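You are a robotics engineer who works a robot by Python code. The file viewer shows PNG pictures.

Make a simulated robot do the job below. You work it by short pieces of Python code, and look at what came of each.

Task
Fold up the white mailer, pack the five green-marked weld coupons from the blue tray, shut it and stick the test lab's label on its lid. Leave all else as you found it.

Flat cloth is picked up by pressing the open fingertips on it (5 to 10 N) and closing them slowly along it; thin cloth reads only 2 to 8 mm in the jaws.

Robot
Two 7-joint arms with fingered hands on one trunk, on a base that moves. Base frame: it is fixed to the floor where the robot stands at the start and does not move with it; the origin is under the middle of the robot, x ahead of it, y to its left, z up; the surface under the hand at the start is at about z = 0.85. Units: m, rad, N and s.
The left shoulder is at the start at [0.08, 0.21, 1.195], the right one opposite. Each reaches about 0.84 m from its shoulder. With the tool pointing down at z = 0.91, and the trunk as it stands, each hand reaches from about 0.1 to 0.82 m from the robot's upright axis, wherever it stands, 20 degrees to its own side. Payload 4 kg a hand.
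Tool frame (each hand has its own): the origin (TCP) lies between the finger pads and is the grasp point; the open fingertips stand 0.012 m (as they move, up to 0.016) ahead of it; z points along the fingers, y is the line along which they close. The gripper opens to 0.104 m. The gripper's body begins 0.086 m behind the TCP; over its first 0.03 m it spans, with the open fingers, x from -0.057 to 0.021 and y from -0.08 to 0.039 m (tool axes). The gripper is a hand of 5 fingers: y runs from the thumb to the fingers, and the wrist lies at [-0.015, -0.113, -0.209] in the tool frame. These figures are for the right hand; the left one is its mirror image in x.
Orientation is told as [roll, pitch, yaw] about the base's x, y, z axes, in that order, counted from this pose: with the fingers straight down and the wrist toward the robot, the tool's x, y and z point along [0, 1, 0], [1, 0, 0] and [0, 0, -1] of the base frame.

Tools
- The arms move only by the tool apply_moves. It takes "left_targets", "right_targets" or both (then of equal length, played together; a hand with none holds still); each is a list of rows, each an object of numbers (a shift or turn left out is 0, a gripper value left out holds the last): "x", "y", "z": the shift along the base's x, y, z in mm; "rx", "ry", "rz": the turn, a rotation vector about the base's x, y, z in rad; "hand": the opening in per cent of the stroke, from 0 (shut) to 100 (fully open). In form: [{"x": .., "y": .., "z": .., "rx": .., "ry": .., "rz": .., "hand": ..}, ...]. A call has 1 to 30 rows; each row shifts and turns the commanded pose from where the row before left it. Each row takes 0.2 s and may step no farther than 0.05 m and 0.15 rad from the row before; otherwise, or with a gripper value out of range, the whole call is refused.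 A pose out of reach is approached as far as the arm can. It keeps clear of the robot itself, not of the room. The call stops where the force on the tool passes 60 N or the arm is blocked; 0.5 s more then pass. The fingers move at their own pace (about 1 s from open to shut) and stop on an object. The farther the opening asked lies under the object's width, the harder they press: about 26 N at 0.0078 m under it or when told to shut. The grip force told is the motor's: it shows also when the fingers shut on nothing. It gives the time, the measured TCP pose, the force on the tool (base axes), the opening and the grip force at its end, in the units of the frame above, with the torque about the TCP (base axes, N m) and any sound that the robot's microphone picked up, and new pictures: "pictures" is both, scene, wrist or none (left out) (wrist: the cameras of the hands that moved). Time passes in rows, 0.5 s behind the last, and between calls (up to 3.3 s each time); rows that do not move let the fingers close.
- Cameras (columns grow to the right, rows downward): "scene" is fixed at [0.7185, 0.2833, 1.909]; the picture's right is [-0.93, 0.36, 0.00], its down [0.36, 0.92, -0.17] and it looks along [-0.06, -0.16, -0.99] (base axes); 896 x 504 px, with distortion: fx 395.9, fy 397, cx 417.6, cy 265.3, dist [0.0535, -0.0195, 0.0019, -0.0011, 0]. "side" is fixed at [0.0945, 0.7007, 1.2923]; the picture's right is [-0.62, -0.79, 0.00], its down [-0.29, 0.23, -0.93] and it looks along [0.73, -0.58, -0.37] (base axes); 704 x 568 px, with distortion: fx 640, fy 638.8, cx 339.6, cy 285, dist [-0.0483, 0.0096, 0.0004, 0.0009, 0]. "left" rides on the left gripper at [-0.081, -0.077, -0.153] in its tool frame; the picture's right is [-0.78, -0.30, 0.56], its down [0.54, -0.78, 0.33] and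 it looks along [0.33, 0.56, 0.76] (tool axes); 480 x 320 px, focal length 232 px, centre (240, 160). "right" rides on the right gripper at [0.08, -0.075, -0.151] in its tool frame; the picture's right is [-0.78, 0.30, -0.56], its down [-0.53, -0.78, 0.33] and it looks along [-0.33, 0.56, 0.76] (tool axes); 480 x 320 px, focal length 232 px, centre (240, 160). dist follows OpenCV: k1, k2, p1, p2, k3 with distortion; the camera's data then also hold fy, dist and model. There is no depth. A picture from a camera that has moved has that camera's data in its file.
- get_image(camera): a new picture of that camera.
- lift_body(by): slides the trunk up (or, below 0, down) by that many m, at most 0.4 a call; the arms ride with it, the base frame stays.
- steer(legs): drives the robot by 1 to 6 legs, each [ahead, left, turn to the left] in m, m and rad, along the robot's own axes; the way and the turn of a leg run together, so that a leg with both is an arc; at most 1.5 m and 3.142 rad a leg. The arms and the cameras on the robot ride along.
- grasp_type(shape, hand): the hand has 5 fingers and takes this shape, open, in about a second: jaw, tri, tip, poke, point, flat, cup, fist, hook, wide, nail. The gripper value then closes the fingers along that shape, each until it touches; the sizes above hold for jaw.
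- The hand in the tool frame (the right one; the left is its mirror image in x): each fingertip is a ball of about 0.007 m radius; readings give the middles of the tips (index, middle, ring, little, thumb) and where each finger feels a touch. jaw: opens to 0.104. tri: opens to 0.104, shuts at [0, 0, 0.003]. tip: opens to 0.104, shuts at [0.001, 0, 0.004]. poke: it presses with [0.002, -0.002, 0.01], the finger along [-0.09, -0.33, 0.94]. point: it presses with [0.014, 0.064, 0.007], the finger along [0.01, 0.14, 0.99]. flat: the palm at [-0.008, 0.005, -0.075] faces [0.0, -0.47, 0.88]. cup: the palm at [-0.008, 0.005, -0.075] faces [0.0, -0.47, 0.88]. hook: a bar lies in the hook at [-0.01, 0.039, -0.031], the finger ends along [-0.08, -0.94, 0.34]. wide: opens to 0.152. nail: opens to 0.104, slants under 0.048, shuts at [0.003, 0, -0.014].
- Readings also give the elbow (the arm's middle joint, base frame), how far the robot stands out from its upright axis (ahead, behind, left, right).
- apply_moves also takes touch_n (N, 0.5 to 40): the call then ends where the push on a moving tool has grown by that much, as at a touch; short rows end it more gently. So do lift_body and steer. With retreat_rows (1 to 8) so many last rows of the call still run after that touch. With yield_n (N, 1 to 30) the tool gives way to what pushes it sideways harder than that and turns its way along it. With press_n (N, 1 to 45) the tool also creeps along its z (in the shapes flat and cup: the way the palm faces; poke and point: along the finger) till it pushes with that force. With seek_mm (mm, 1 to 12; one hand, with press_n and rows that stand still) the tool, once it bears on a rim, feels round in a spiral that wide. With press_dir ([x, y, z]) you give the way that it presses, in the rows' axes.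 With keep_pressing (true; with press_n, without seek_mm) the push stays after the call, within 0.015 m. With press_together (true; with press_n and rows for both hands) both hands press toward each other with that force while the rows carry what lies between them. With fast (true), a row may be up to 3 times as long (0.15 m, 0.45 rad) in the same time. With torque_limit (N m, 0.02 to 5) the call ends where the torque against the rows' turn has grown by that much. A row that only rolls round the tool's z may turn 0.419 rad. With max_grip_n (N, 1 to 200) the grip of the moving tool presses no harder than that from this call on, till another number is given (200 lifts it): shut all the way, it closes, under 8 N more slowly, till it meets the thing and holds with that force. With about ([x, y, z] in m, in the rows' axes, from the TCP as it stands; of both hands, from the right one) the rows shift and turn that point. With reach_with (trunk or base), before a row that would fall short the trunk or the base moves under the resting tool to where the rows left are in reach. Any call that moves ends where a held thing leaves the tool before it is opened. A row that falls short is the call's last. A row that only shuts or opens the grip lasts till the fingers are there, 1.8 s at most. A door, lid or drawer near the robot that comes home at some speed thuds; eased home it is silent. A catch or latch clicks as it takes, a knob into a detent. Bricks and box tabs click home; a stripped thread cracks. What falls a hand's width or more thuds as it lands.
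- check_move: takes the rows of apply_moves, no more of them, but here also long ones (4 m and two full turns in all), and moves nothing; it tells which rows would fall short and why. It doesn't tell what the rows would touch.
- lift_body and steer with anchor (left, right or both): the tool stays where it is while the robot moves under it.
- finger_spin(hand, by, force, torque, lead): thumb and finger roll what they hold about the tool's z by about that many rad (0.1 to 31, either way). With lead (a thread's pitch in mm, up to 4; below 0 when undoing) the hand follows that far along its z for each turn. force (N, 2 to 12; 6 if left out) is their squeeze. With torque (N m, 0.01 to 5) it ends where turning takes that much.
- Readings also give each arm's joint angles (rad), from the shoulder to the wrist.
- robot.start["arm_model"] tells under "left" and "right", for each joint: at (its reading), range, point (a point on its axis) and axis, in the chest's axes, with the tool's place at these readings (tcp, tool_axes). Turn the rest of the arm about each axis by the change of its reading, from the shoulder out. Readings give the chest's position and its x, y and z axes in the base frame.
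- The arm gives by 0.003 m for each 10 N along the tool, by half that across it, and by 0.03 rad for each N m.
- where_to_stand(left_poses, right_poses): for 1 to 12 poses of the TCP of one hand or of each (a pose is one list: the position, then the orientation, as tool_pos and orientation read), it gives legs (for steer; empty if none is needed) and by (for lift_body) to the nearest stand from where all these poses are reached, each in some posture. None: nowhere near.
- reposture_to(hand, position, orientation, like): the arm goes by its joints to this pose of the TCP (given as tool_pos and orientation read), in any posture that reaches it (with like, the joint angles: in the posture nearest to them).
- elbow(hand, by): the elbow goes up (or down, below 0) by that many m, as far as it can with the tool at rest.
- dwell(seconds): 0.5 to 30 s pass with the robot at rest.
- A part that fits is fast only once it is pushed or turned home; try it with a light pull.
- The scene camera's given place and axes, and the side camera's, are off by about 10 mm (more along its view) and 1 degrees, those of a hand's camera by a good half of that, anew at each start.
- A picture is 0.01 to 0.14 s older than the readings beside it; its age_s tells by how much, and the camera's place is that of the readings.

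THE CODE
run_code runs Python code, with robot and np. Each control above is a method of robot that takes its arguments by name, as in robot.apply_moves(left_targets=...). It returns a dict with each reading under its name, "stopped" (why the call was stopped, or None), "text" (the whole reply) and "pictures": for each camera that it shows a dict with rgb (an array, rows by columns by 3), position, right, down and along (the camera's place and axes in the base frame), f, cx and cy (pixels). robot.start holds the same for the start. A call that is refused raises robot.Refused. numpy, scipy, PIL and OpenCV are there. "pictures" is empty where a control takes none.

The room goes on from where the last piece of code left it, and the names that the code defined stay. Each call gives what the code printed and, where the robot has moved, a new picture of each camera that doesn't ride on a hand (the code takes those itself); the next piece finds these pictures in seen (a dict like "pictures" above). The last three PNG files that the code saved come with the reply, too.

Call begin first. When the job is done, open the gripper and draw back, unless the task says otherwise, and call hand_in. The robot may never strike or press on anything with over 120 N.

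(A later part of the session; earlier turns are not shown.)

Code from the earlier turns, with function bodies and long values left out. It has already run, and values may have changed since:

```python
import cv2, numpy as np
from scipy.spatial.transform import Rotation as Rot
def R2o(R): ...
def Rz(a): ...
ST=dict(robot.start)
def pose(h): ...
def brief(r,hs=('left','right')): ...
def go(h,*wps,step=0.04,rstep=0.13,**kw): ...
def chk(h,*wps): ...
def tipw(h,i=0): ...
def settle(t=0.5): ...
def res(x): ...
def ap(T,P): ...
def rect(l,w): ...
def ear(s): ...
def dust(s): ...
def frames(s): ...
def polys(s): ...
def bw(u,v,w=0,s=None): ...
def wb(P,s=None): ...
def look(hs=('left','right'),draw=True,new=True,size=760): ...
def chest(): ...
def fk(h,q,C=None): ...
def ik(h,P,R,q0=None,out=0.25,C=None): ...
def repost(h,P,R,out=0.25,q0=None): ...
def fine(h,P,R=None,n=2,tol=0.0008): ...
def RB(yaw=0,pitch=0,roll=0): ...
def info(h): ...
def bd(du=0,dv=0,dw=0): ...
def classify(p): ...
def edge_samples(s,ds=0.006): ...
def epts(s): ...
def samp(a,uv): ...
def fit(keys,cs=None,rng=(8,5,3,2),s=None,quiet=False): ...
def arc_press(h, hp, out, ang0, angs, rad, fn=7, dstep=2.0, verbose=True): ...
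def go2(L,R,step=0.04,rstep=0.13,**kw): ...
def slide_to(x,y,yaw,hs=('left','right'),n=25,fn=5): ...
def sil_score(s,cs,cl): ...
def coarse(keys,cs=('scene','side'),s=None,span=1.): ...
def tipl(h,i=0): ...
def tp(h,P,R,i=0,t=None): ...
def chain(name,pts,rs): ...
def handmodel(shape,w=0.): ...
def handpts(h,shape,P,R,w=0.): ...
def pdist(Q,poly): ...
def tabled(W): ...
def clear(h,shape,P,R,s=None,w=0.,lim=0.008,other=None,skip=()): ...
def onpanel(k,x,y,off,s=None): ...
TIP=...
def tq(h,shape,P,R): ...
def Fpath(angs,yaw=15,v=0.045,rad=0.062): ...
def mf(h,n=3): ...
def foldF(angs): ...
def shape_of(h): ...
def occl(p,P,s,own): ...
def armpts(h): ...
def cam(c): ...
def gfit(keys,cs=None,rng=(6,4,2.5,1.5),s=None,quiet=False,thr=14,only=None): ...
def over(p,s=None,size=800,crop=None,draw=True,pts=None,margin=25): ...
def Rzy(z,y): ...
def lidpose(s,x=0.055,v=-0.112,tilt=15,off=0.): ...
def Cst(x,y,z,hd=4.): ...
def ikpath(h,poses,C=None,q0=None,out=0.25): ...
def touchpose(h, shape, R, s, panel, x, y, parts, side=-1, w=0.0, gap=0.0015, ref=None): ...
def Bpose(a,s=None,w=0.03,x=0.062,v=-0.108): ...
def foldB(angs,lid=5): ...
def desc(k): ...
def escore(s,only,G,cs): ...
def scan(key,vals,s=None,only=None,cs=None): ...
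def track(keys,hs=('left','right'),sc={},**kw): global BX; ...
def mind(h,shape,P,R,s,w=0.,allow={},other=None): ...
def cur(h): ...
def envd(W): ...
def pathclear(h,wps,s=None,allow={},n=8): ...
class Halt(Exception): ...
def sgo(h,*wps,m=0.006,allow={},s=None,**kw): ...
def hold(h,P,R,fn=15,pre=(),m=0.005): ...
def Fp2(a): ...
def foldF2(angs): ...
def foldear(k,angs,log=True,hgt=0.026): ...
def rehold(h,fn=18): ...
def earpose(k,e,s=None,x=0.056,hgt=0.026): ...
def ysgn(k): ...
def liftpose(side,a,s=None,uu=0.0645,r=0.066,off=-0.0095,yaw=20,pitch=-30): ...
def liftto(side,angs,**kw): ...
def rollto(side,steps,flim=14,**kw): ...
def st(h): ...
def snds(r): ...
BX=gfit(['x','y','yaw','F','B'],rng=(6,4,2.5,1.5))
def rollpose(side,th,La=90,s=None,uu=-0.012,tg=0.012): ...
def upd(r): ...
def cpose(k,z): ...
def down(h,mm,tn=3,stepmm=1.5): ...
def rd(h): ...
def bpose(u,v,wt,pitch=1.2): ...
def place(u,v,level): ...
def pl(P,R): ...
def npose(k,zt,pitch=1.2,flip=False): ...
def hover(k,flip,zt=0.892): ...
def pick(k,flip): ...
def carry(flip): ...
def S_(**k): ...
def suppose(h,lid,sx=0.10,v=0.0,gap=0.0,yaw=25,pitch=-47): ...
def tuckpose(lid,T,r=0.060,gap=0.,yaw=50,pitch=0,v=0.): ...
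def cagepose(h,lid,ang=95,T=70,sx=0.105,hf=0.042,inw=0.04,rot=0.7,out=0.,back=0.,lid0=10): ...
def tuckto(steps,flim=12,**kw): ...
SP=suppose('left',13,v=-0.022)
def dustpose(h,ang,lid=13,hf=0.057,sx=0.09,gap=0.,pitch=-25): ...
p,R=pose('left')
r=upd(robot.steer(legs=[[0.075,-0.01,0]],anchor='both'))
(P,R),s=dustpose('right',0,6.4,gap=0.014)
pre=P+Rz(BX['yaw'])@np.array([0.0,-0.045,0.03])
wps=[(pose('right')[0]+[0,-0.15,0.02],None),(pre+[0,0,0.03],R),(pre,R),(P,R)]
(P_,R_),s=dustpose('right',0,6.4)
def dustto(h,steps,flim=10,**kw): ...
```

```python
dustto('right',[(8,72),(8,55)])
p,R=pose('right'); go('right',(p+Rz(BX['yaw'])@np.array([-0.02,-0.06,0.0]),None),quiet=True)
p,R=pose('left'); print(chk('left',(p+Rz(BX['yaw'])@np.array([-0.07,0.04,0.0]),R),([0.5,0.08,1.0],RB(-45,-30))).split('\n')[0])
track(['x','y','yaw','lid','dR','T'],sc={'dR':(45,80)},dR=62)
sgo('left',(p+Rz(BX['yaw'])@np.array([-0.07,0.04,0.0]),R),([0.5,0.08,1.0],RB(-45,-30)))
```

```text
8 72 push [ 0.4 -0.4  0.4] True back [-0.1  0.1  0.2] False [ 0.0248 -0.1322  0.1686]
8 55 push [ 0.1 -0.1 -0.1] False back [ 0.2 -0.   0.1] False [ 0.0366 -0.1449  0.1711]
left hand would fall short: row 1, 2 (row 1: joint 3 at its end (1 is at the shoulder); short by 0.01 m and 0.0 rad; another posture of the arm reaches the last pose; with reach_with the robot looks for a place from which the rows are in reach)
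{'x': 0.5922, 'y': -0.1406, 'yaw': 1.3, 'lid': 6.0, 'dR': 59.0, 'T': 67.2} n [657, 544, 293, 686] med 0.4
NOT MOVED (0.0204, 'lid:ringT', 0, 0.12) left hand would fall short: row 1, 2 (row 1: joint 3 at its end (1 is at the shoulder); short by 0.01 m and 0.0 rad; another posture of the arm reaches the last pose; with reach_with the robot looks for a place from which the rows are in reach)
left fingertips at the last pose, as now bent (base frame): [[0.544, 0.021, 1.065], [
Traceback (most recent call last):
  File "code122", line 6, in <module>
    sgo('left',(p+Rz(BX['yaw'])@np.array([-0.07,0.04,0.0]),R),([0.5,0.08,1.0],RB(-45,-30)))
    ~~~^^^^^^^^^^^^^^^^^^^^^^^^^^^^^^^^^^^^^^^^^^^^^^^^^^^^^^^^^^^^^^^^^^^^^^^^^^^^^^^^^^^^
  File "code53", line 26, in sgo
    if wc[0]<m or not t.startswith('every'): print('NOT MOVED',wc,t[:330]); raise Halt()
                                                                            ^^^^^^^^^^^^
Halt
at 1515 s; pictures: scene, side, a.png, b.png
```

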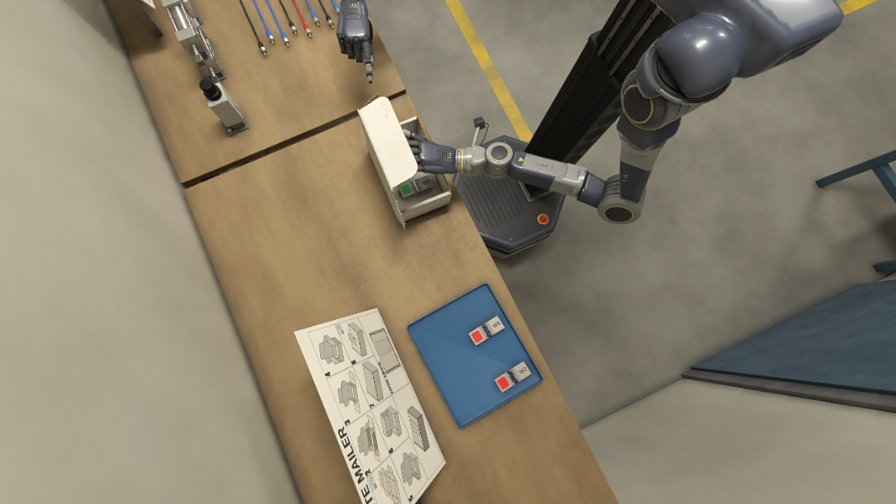

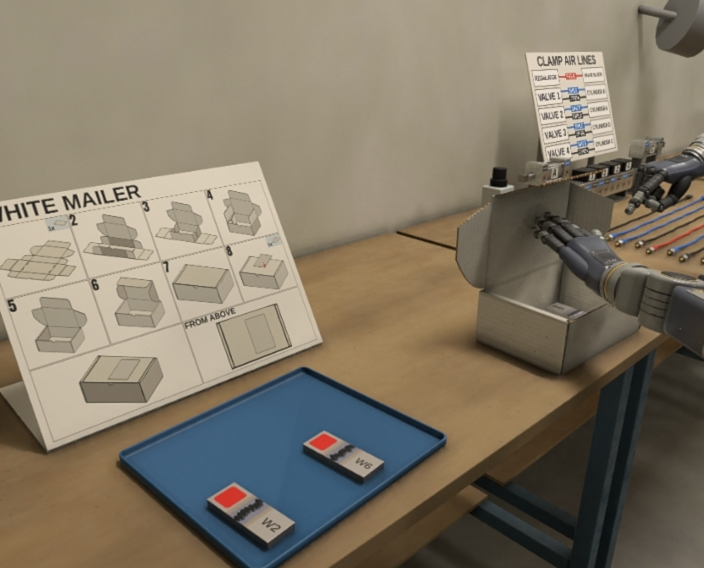

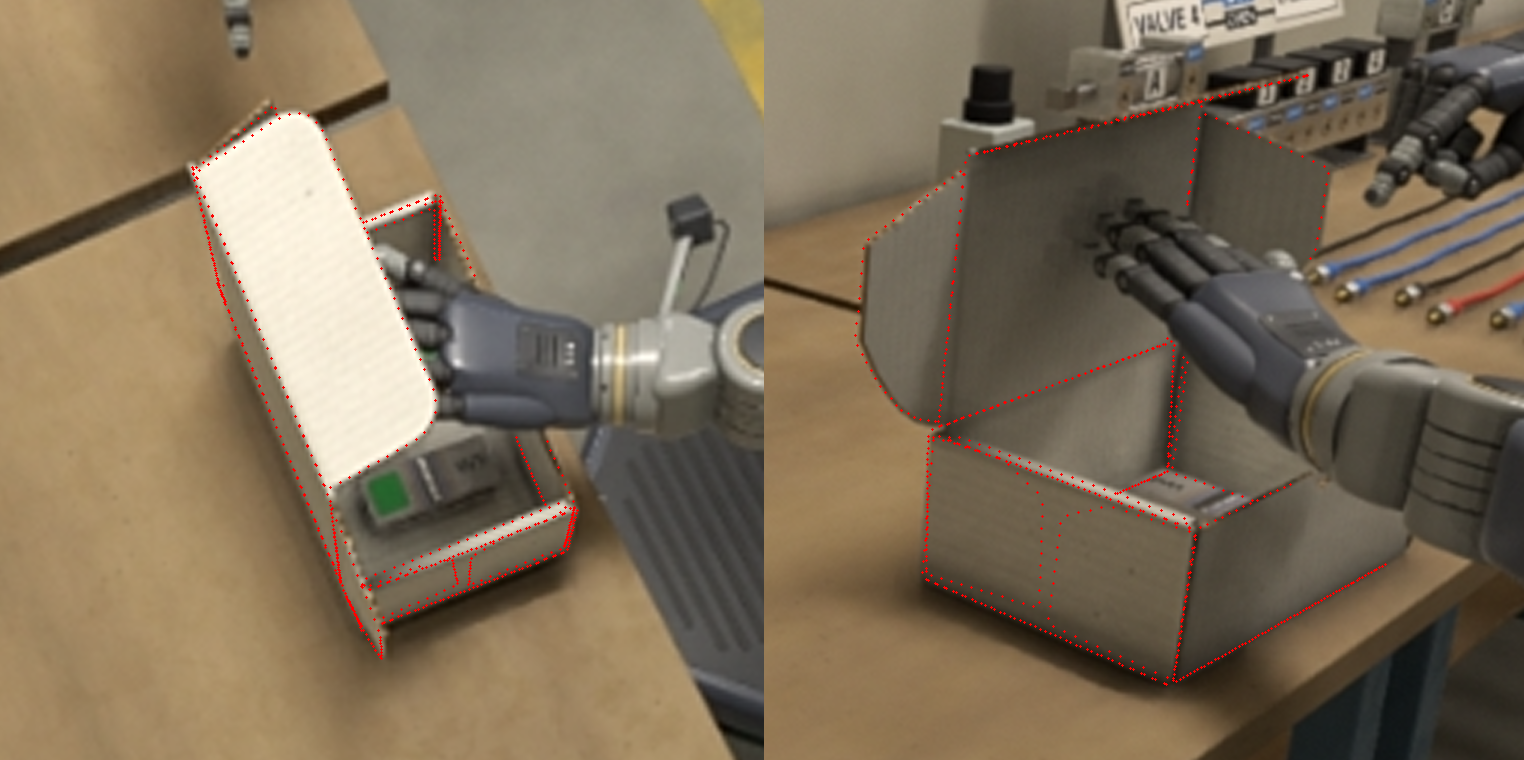

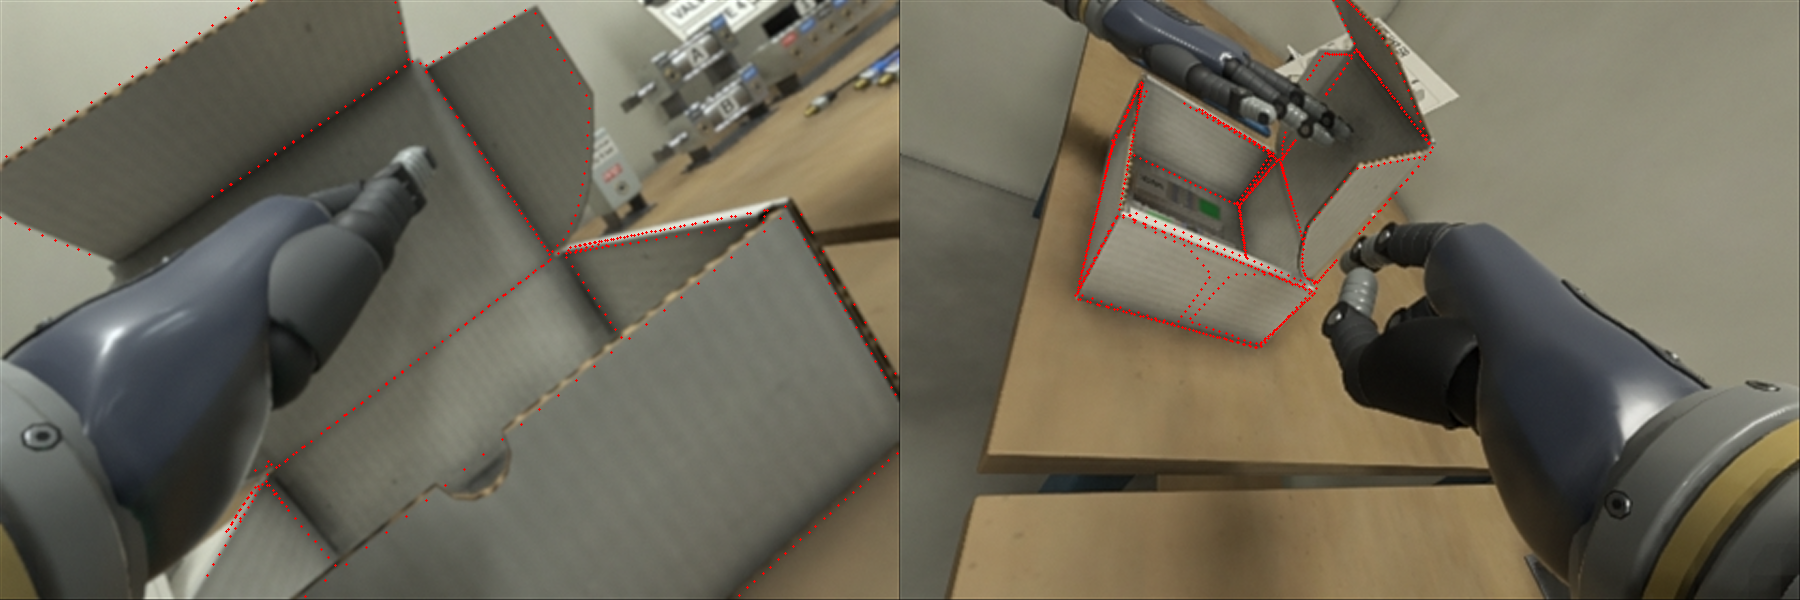

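```python
r=upd(robot.steer(legs=[[-0.16,0.0,0]])); brief(r)
p,R=pose('left'); sgo('left',(p+[0,0.12,0.07],R))
repost('left',[0.42,0.16,1.08],RB(-50,-20))
upd(robot.grasp_type(shape='point',hand='left'))
for yaw,pitch,sx in ((30,-45,0.07),(20,-35,0.06),(40,-45,0.075),(25,-55,0.08)):
    s=S_(lid=13); Ps,Rs=touchpose('right','point',RB(yaw,pitch),s,'lid',sx,0.02,['idxT'],side=1,ref=TIP['point'])
    print(yaw,pitch,sx,clear('right','point',Ps,Rs,S_(lid=13,dL=90),lim=0.02))
```

```text
t=1517.4 stop=None
 l p=[0.4372, -0.1563, 0.9414] o=[-0.1, -47.0, -23.4] F=[-0.1, 0.1, 0.9] w=0.0 g=0.1
 r p=[0.4495, -0.4107, 0.9942] o=[-0.1, -25.0, 71.2] F=[-0.1, 0.1, -0.3] w=0.0002 g=0.1
left ok (0.0943, 'F:litT', 0, 0.12) elbow [-0.01  0.25  1.09] [1.637, 0.745, -2.246, 1.93, -1.182, -0.201, 1.772]
ik [ 1.35  0.85 -1.    1.6   1.61 -1.44 -0.93] 0.0 [0.052 0.259 1.097]
t=1523.8 stop=None
 l p=[0.4186, 0.1598, 1.0799] o=[-0.3, -19.9, -48.8] F=[-0.1, -0.8, 0.0] w=0.0 g=0.1
[1.384, 0.89, -1.07, 1.606, 1.66, -1.393, -0.93] [0.0453, 0.2709, 1.1058]
30 -45 0.07 lid:idxT+1,idx+11
20 -35 0.06 lid:idxT+1,idx+11
40 -45 0.075 lid:idxT+0,idx+9,ring+17
25 -55 0.08 lid:idxT+1,idx+13
at 1525 s; pictures: scene, side
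```

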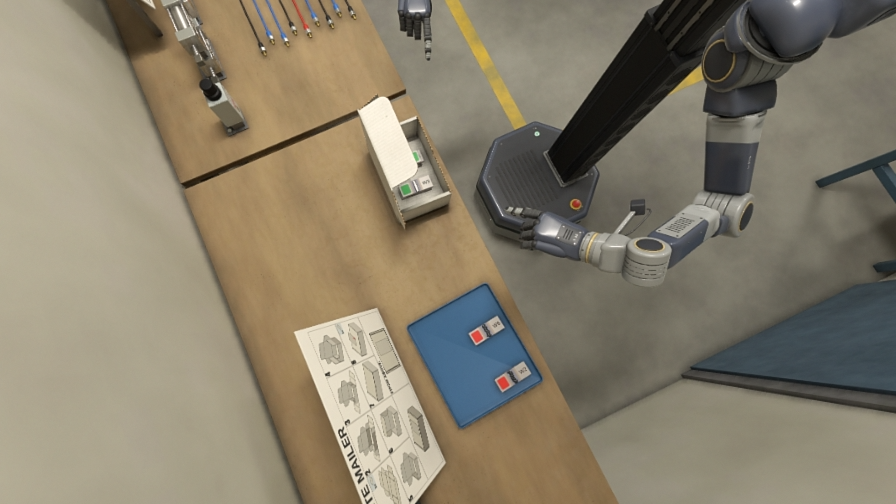

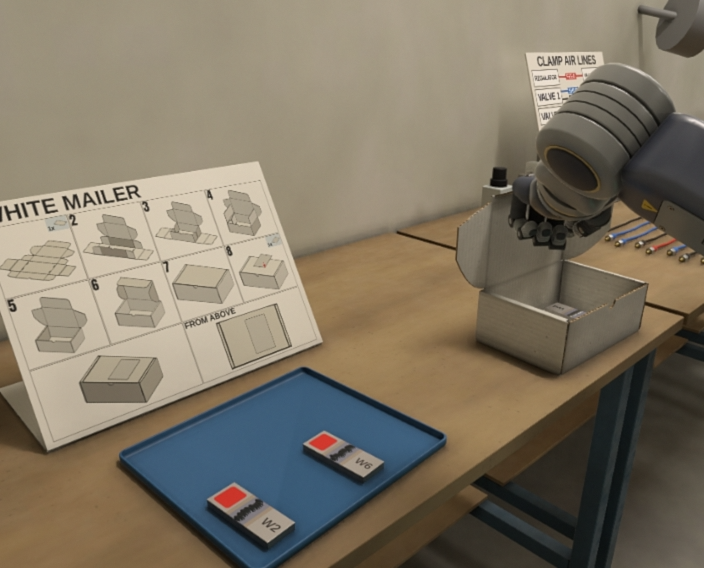

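```python
sgo('right',([0.40,-0.45,1.03],RB(45,-35)))
r=upd(robot.steer(legs=[[0.155,0.035,0.0]])); brief(r); print([l for l in r['text'].split('\n') if l.startswith(('robot x','chest'))])
Ps,Rs=touchpose('right','point',RB(40,-42),S_(lid=13),'lid',0.08,0.02,['idxT'],side=1,ref=TIP['point'])
w1=[(Ps+Rz(BX['yaw'])@np.array([-0.11,-0.12,0.01]),Rs),(Ps+Rz(BX['yaw'])@np.array([-0.07,-0.03,0]),Rs),(Ps,Rs)]
print(pathclear('right',w1),chk('right',*w1).split('\n')[0])
(P,R),s=dustpose('left',0,6,gap=0.014)
pre=P+Rz(BX['yaw'])@np.array([0.0,0.045,0.03])
w2=[(pre+[0,0,0.03],R),(pre,R),(P,R)]
print(pathclear('left',w2)); print(chk('left',*w2,*[dustpose('left',a)[0] for a in (0,30,60,92)]).split('\n')[0])
sgo('right',*w1); fine('right',Ps,Rs,n=1)
sgo('left',*w2); fine('left',P,R,n=1)
look()
```

```text
right ok (0.1425, 'R:idxT', 0, 0.12) elbow [ 0.05 -0.44  1.01] [1.614, 0.26, -0.796, 1.763, 1.454, -1.618, -1.203]
t=1528.2 stop=None
 l p=[0.5687, 0.2078, 1.0791] o=[-0.3, -19.9, -48.3] F=[0.4, -0.1, 0.1] w=0.0 g=0.1
 r p=[0.55, -0.4004, 1.0304] o=[-0.1, -35.0, 46.4] F=[1.1, 0.6, 0.3] w=0.0002 g=0.1
['robot x, y, heading: [0.1184, -0.1251, 0.07]', 'chest position: [0.12, -0.1266, 1.3028]', 'chest axes: [[0.9975, 0.0704, -0.0021], [-0.0704, 0.9975, -0.0004], [0.0021, 0.0005, 1.0]]']
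(0.0096, 'lid:idxT', 2, 1.0) every row is in reach
(0.0129, 'dL:idx', 2, 1.0)
every row is in reach
right ok (0.0096, 'lid:idxT', 2, 1.0) elbow [ 0.19 -0.21  1.03] [1.592, -0.393, -1.183, 1.721, 1.002, -1.094, -1.482]
left ok (0.0129, 'dL:idx', 2, 1.0) elbow [0.39 0.25 1.16] [0.532, 1.089, -0.955, 0.588, 1.894, -1.529, -1.667]
at 1537 s; pictures: scene, side, a.png, b.png
```

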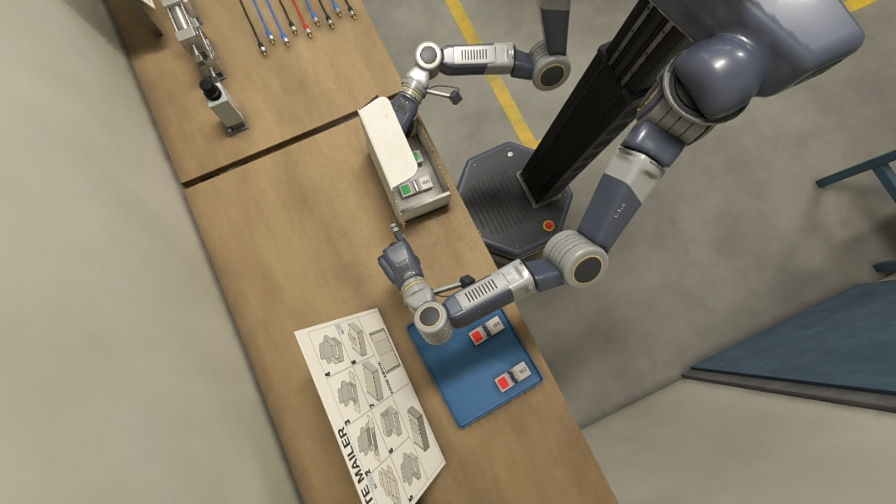

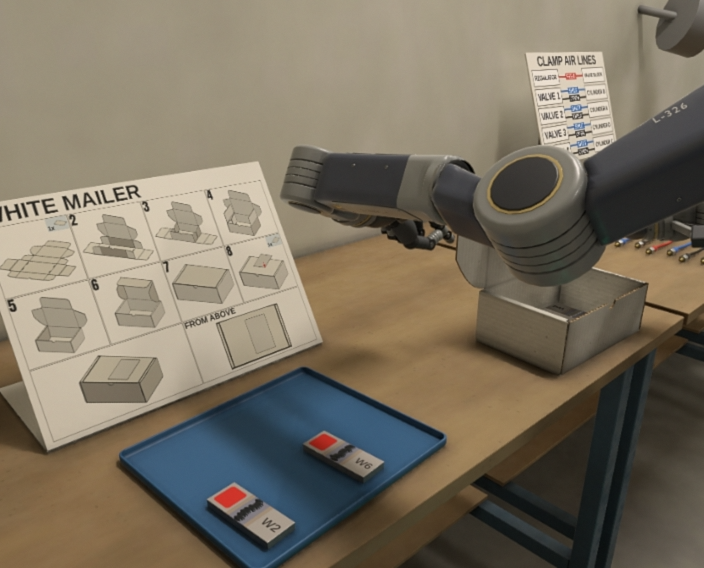

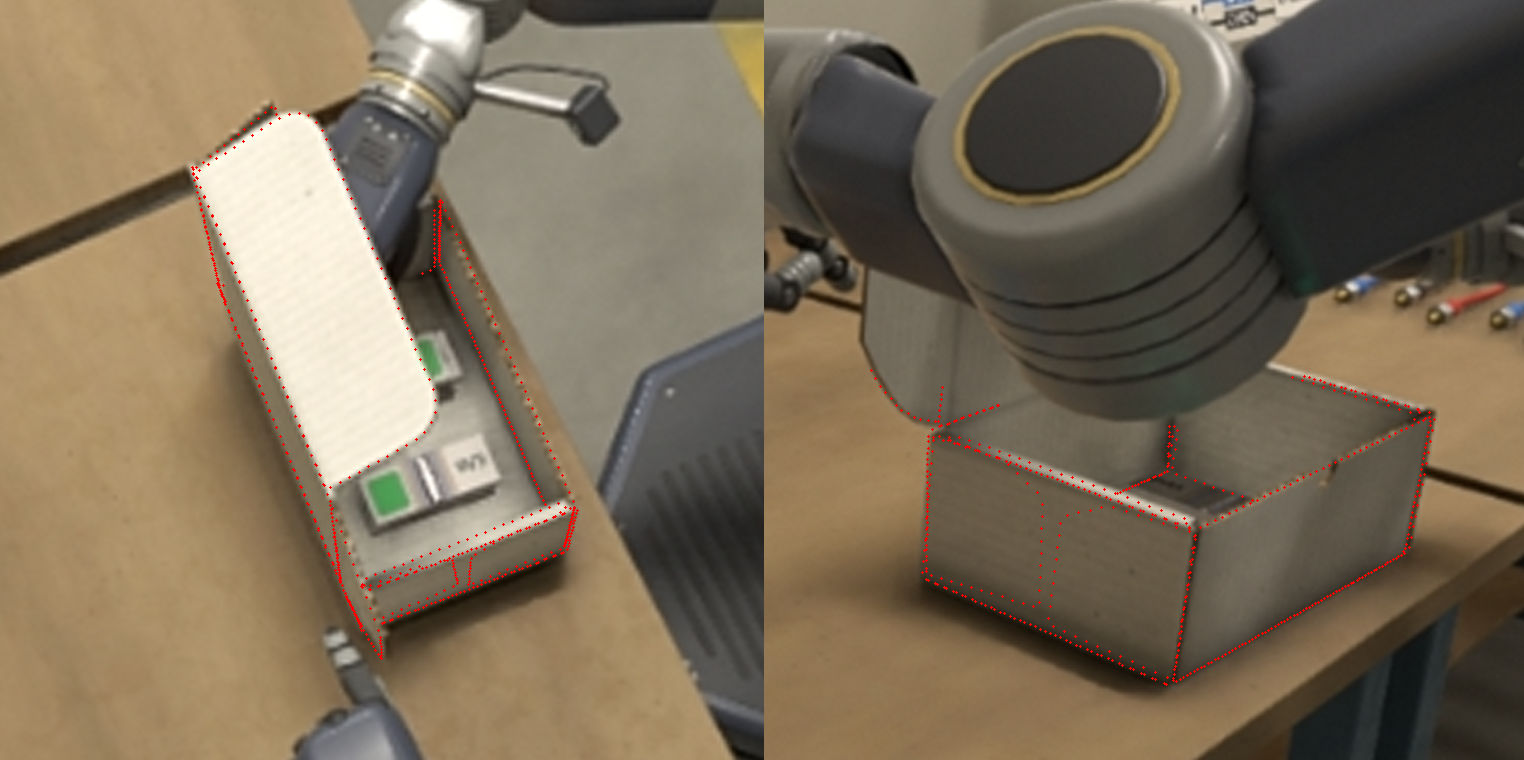

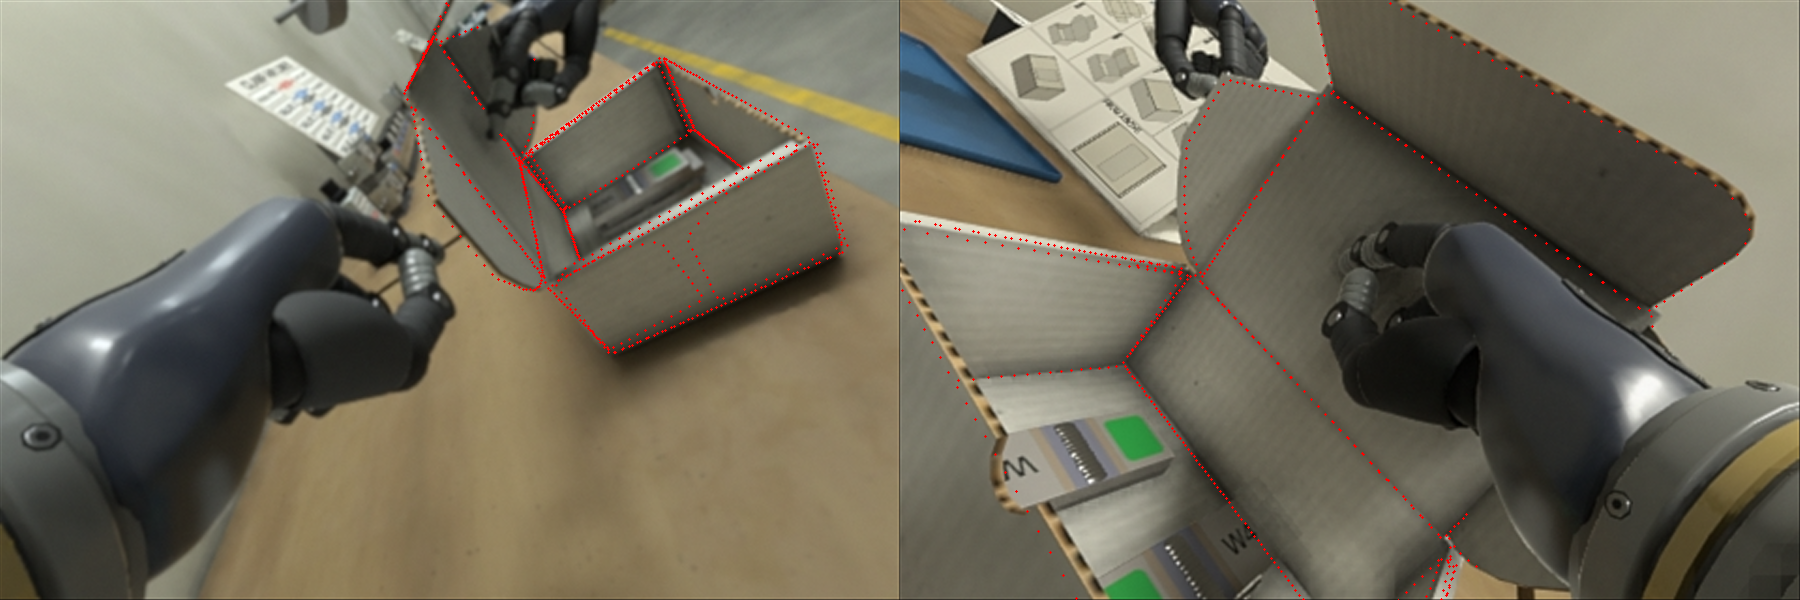

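```python
dustto('left',[(8,0),(13,6),(13,20),(13,35),(13,50),(12,65),(10,78),(9,89)])
track(['x','y','yaw','lid','dL'],sc={'lid':(4,18),'dL':(70,105)},lid=8,dL=88)
dustto('left',[(7,72),(7,55)])
p,R=pose('left'); go('left',(p+Rz(BX['yaw'])@np.array([-0.02,0.06,0.0]),None),quiet=True)
BX.update(dL=60,lid=6.5)
sgo('right',w1[1],w1[0],(bw(-0.05,-0.3,0.2),RB(45,-30)))
track(['x','y','yaw','lid','dL','dR','T'],sc={'dL':(45,80)})
```

```text
8 0 push [-0.4 -0.1  0. ] False back [ 0.3 -0.1 -0.3] False [0.0872 0.1645 0.1713]
13 6 push [ 0.8  0.5 -0.7] True back [-0.2 -0.   0. ] True [0.0703 0.1615 0.172 ]
13 20 push [2.4 0.5 1. ] True back [-2.3 -0.3  0. ] True [0.0567 0.1633 0.1708]
13 35 push [1.9 1.5 1. ] True back [-1.9 -0.2 -0.6] True [0.0459 0.156  0.1695]
13 50 push [1.4 0.8 0.5] True back [-1.3 -0.4 -0.4] True [0.0321 0.1479 0.1676]
12 65 push [ 1.5  1.7 -0. ] True back [-0.8 -0.4 -0. ] True [0.021  0.1375 0.1649]
10 78 push [-0.1  1.3 -0.7] True back [-0.2 -0.  -0.2] False [0.0211 0.1238 0.1684]
9 89 push [0.4 1.7 0. ] True back [0.2 0.1 0.4] False [0.0188 0.1165 0.1698]
{'x': 0.5936, 'y': -0.1404, 'yaw': 1.1, 'lid': 6.3, 'dL': 86.5} n [632, 175, 582, 191] med 0.3
7 72 push [-0.   0.5 -0.4] True back [ 0.2 -0.3  0.2] False [0.0277 0.13   0.1697]
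7 55 push [ 0.2 -0.3  0. ] False back [ 0.2 -0.2  0.1] False [0.0351 0.1465 0.1719]
right ok (0.0181, 'lid:idxT', 0, 0.12) elbow [ 0.22 -0.43  1.02] [1.412, 0.394, -0.545, 1.726, 1.422, -1.724, -1.101]
{'x': 0.5929, 'y': -0.1405, 'yaw': 1.4, 'lid': 6.3, 'dL': 61.2, 'dR': 59.5, 'T': 66.1} n [679, 143, 734, 760] med 0.38
at 1557 s; pictures: scene, side, a.png, b.png
```

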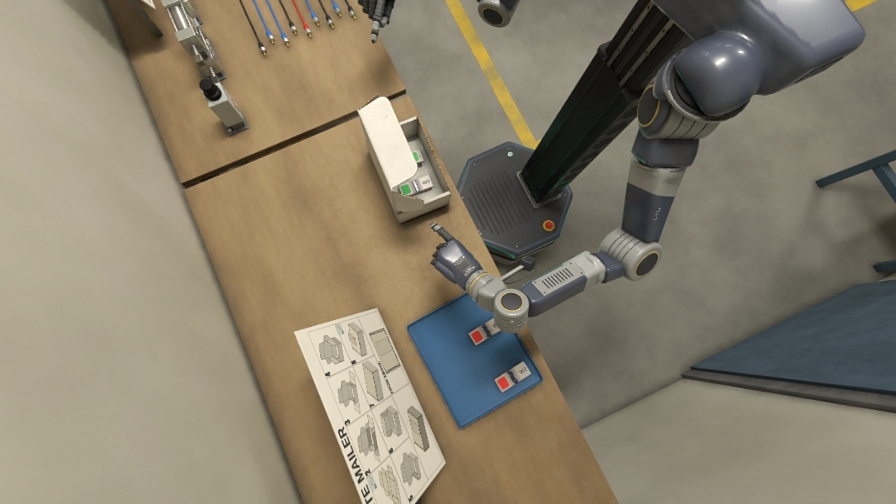

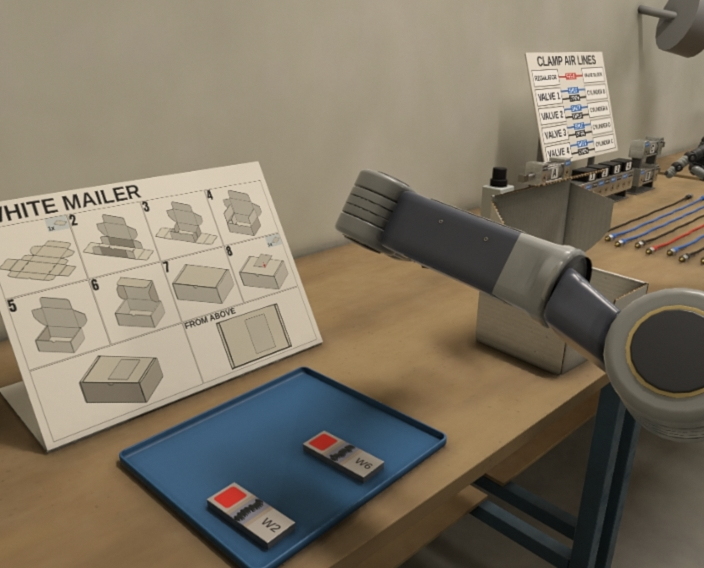

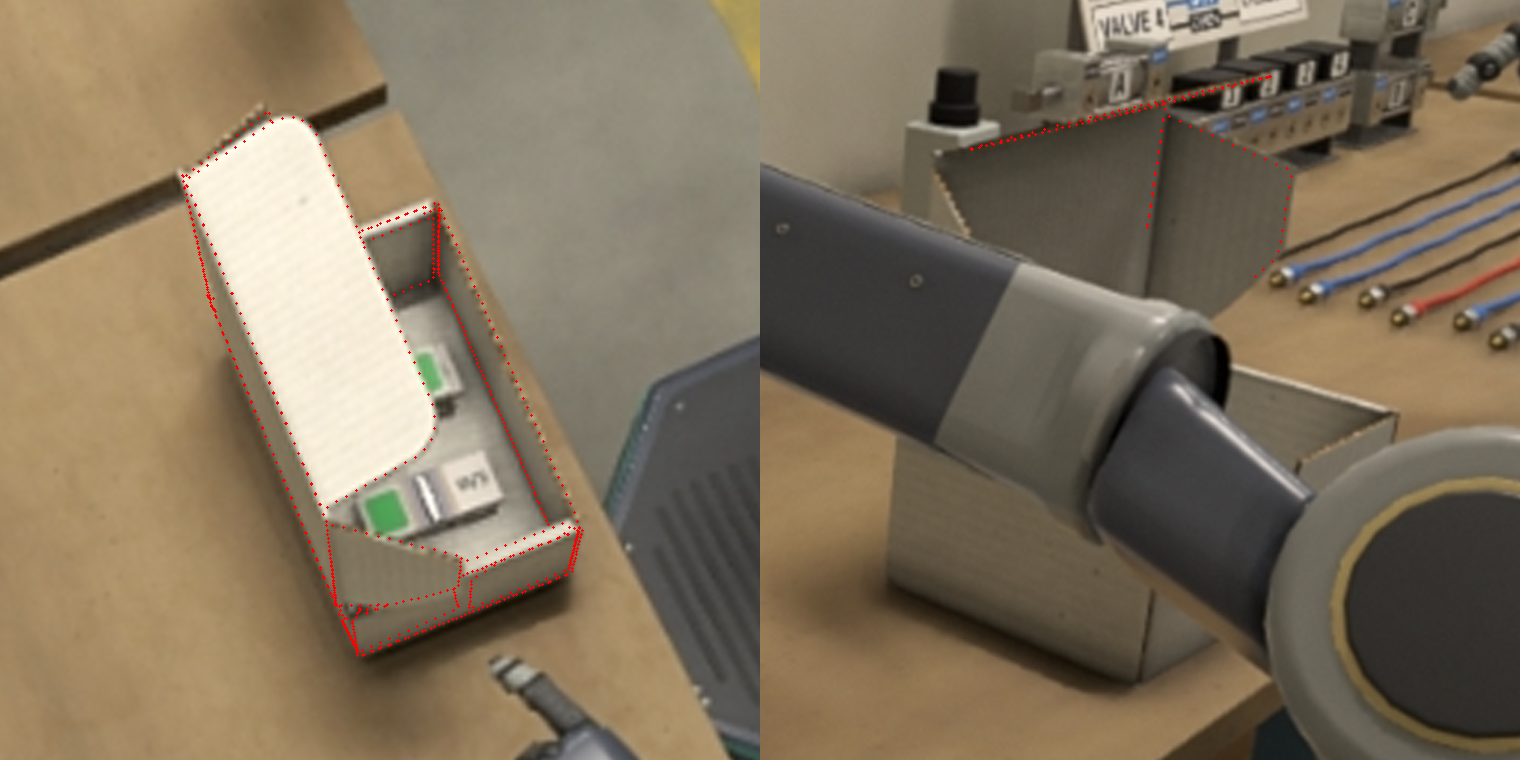

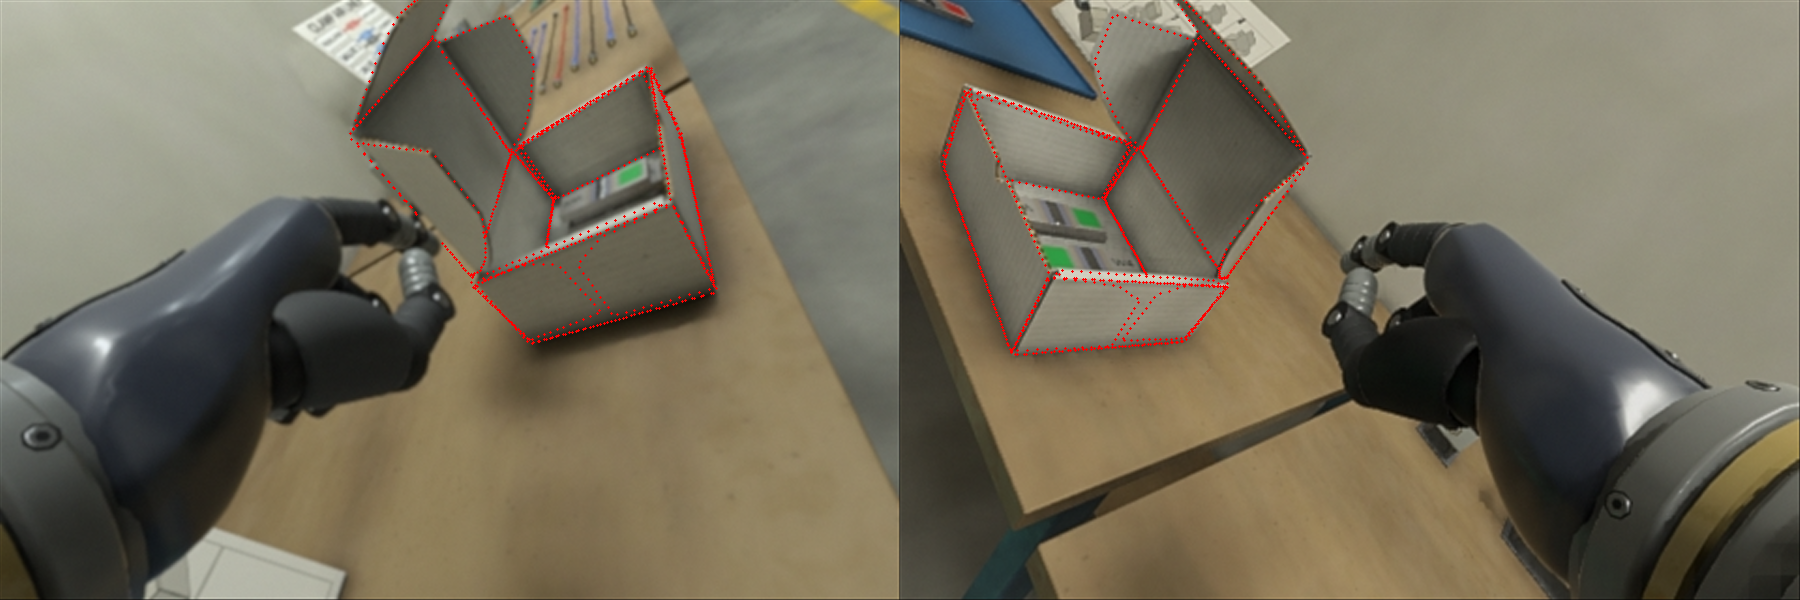

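```python
def cagepose(h,lid,ang=95,sx=0.102,hf=0.044,inw=0.036,rot=0.6,out=0.,back=0.,tilt=8,w=None,flap=None):
    sg=1 if h=='left' else -1; k='dL' if sg>0 else 'dR'; s=S_(lid=lid,dL=ang,dR=ang)
    th=onpanel(k,hf,-sg*sx,-0.0085,s); ix=onpanel('lid',sx,sg*(0.105-inw),-0.0085,s)
    Fl=frames(s)['lid'][:3,:3]
    y=ix-th; D=np.linalg.norm(y); y/=D
    al=BX['B']+lid-90; a2=np.radians(al*(1-rot))
    z=-(Fl[:,0]*np.cos(a2)-Fl[:,2]*np.sin(a2)); z=z-y*(z@y); z/=np.linalg.norm(z)
    R=np.c_[np.cross(y,z),y,z]
    o=np.cross(y,z)*sg
    R=Rot.from_rotvec(np.cross(z,-o)*np.radians(tilt)).as_matrix()@R
    ww=np.sqrt(D**2-0.006**2)-0.015
    tv=np.array([0,-(ww/2+0.008),0.0025]); iv=np.array([-sg*0.006,ww/2+0.007,0.0042]); d=(iv-tv)/np.linalg.norm(iv-tv)
    R=R@Rot.align_vectors([[0,1,0]],[d])[0].as_matrix()
    P=th-R@tv+Fl[:,1]*sg*out-Fl[:,2]*back
    if flap is not None: s=dict(s,dL=flap,dR=flap)
    return P,R,ww,s
for lid in (7,20,35,50,60):
    P,R,w,s=cagepose('left',lid); P2,R2,w2,_=cagepose('right',lid)
    print(lid,np.round(P,3),np.round(np.degrees(R2o(R))),round(w,4),clear('left','jaw',P,R,s,w,lim=0.008,other=('right','jaw',P2,R2,w2)))
for out,back in ((0.035,0.006),(0.028,0.006),(0.02,0.004)):
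    P,R,w,s=cagepose('left',6.3,out=out,back=back,flap=61); print(out,clear('left','jaw',P,R,s,w,lim=0.012))
print(robot.where_to_stand(left_poses=[pl(*cagepose('left',l)[:2]) for l in (7,35,60)],right_poses=[pl(*cagepose('right',l)[:2]) for l in (7,35,60)])['text'])
for h in ('left','right'):
    P,R,w,s=cagepose(h,6.3,out=0.035,back=0.006)
    print(h,chk(h,(P+[0,0.05 if h=='left' else -0.05,0.03],R),(P,R),*[cagepose(h,l)[:2] for l in (7,20,35,50,60)]).split('\n')[0][:300])
```

```text
7 [ 0.653 -0.047  1.037] [ -7.  -2. -31.] 0.0516 lid:idxT-1,idx+5,midT+8 dL:thumbT-1,thumb+3 T:thumb+2
20 [ 0.63  -0.047  1.03 ] [ -4. -13. -32.] 0.0516 lid:idxT-1,idx+6,midT+8 dL:thumbT-1,thumb+4 T:thumb+5
35 [ 0.607 -0.048  1.015] [  2. -25. -35.] 0.0516 lid:idxT-1,idx+6,midT+8 dL:thumbT-1,thumb+5
50 [ 0.588 -0.048  0.996] [  9. -36. -40.] 0.0516 lid:idxT-1,idx+7,midT+7 dL:thumbT-1,thumb+6
60 [ 0.578 -0.048  0.98 ] [ 15. -43. -46.] 0.0516 lid:idxT-1,idx+7,midT+7 dL:thumbT-1,thumb+7
0.035 lid:idxT+5,idx+11 dL:idxT+5,thumbT+8,idx+11
0.028 lid:idxT+5,idx+11 dL:thumbT+2,thumb+5,idxT+7
0.02 lid:idxT+3,idx+9,midT+12 dL:thumbT-6,thumb-2,idxT+10
legs: []
by: 0.0
left every row is in reach
right every row is in reach
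at 1557 s; pictures: scene, side
```

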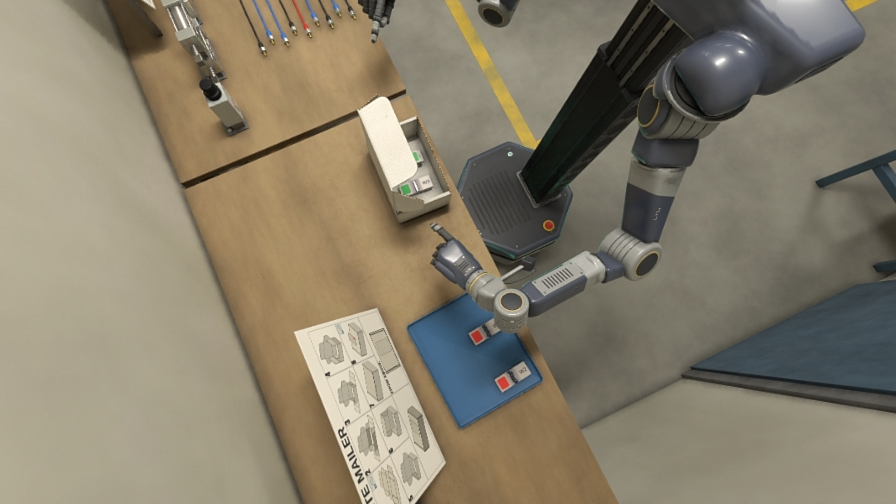

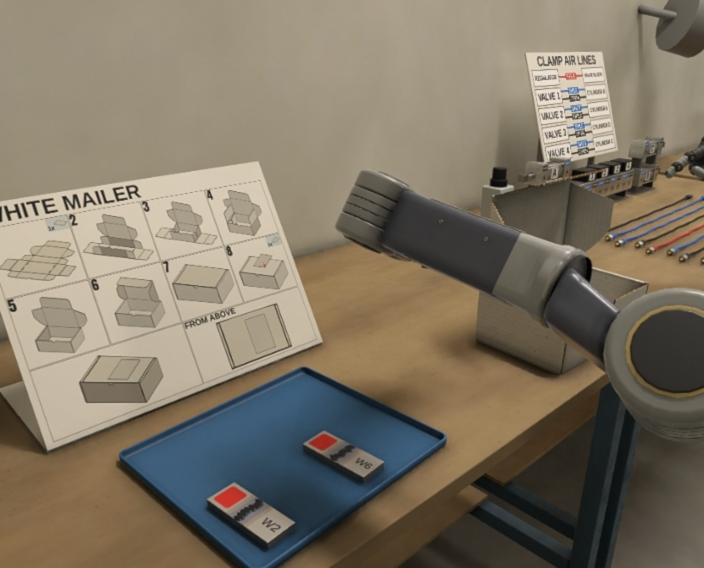

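```python
CK=dict(tilt=14)
sgo('left',(bw(0.0,0.27,0.2),RB(-45,-15)))
for h in ('left','right'):
    upd(robot.grasp_type(shape='jaw',hand=h)); upd(robot.apply_moves(**{h+'_targets':[{'hand':0.0516/0.104*100}]},max_grip_n=200))
settle(); print(ST['left_fingertips'],ST['right_fingertips'])
for h in ('left','right'):
    a=cagepose(h,6.3,out=0.09,back=0.012,**CK); b=cagepose(h,6.3,out=0.034,back=0.008,**CK)
    sgo(h,a[:2],b[:2],m=0.003); fine(h,*b[:2])
track(['x','y','yaw','lid','dL','dR','T'])
```

```text
left ok (0.0554, 'dL:idxT', 0, 0.12) elbow [0.21 0.3  1.09] [1.272, 0.803, -1.189, 1.766, 1.349, -1.236, -0.637]
[[-0.0058, 0.0331, 0.0044], [0.011, 0.033, 0.0037], [0.0267, 0.0331, -0.0002], [0.042, 0.035, -0.0117], [0.0001, -0.0343, 0.003]] [[0.0051, 0.0331, 0.0042], [-0.0107, 0.0338, 0.004], [-0.0268, 0.0338, 0.0006], [-0.0415, 0.0361, -0.0125], [0.0005, -0.0327, 0.003]]
left ok (0.0063, 'lid:idxT', 1, 1.0) elbow [0.36 0.27 1.14] [0.644, 1.021, -1.182, 1.482, 1.145, -1.178, 0.094]
right ok (0.0059, 'lid:idxT', 1, 1.0) elbow [ 0.36 -0.46  1.08] [0.735, 0.75, -0.78, 1.555, 0.963, -1.461, -0.166]
{'x': 0.5947, 'y': -0.1418, 'yaw': 1.6, 'lid': 6.5, 'dL': 58.0, 'dR': 62.0, 'T': 66.3} n [374, 184, 565, 531] med 0.39
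at 1574 s; pictures: scene, side, a.png, b.png
```

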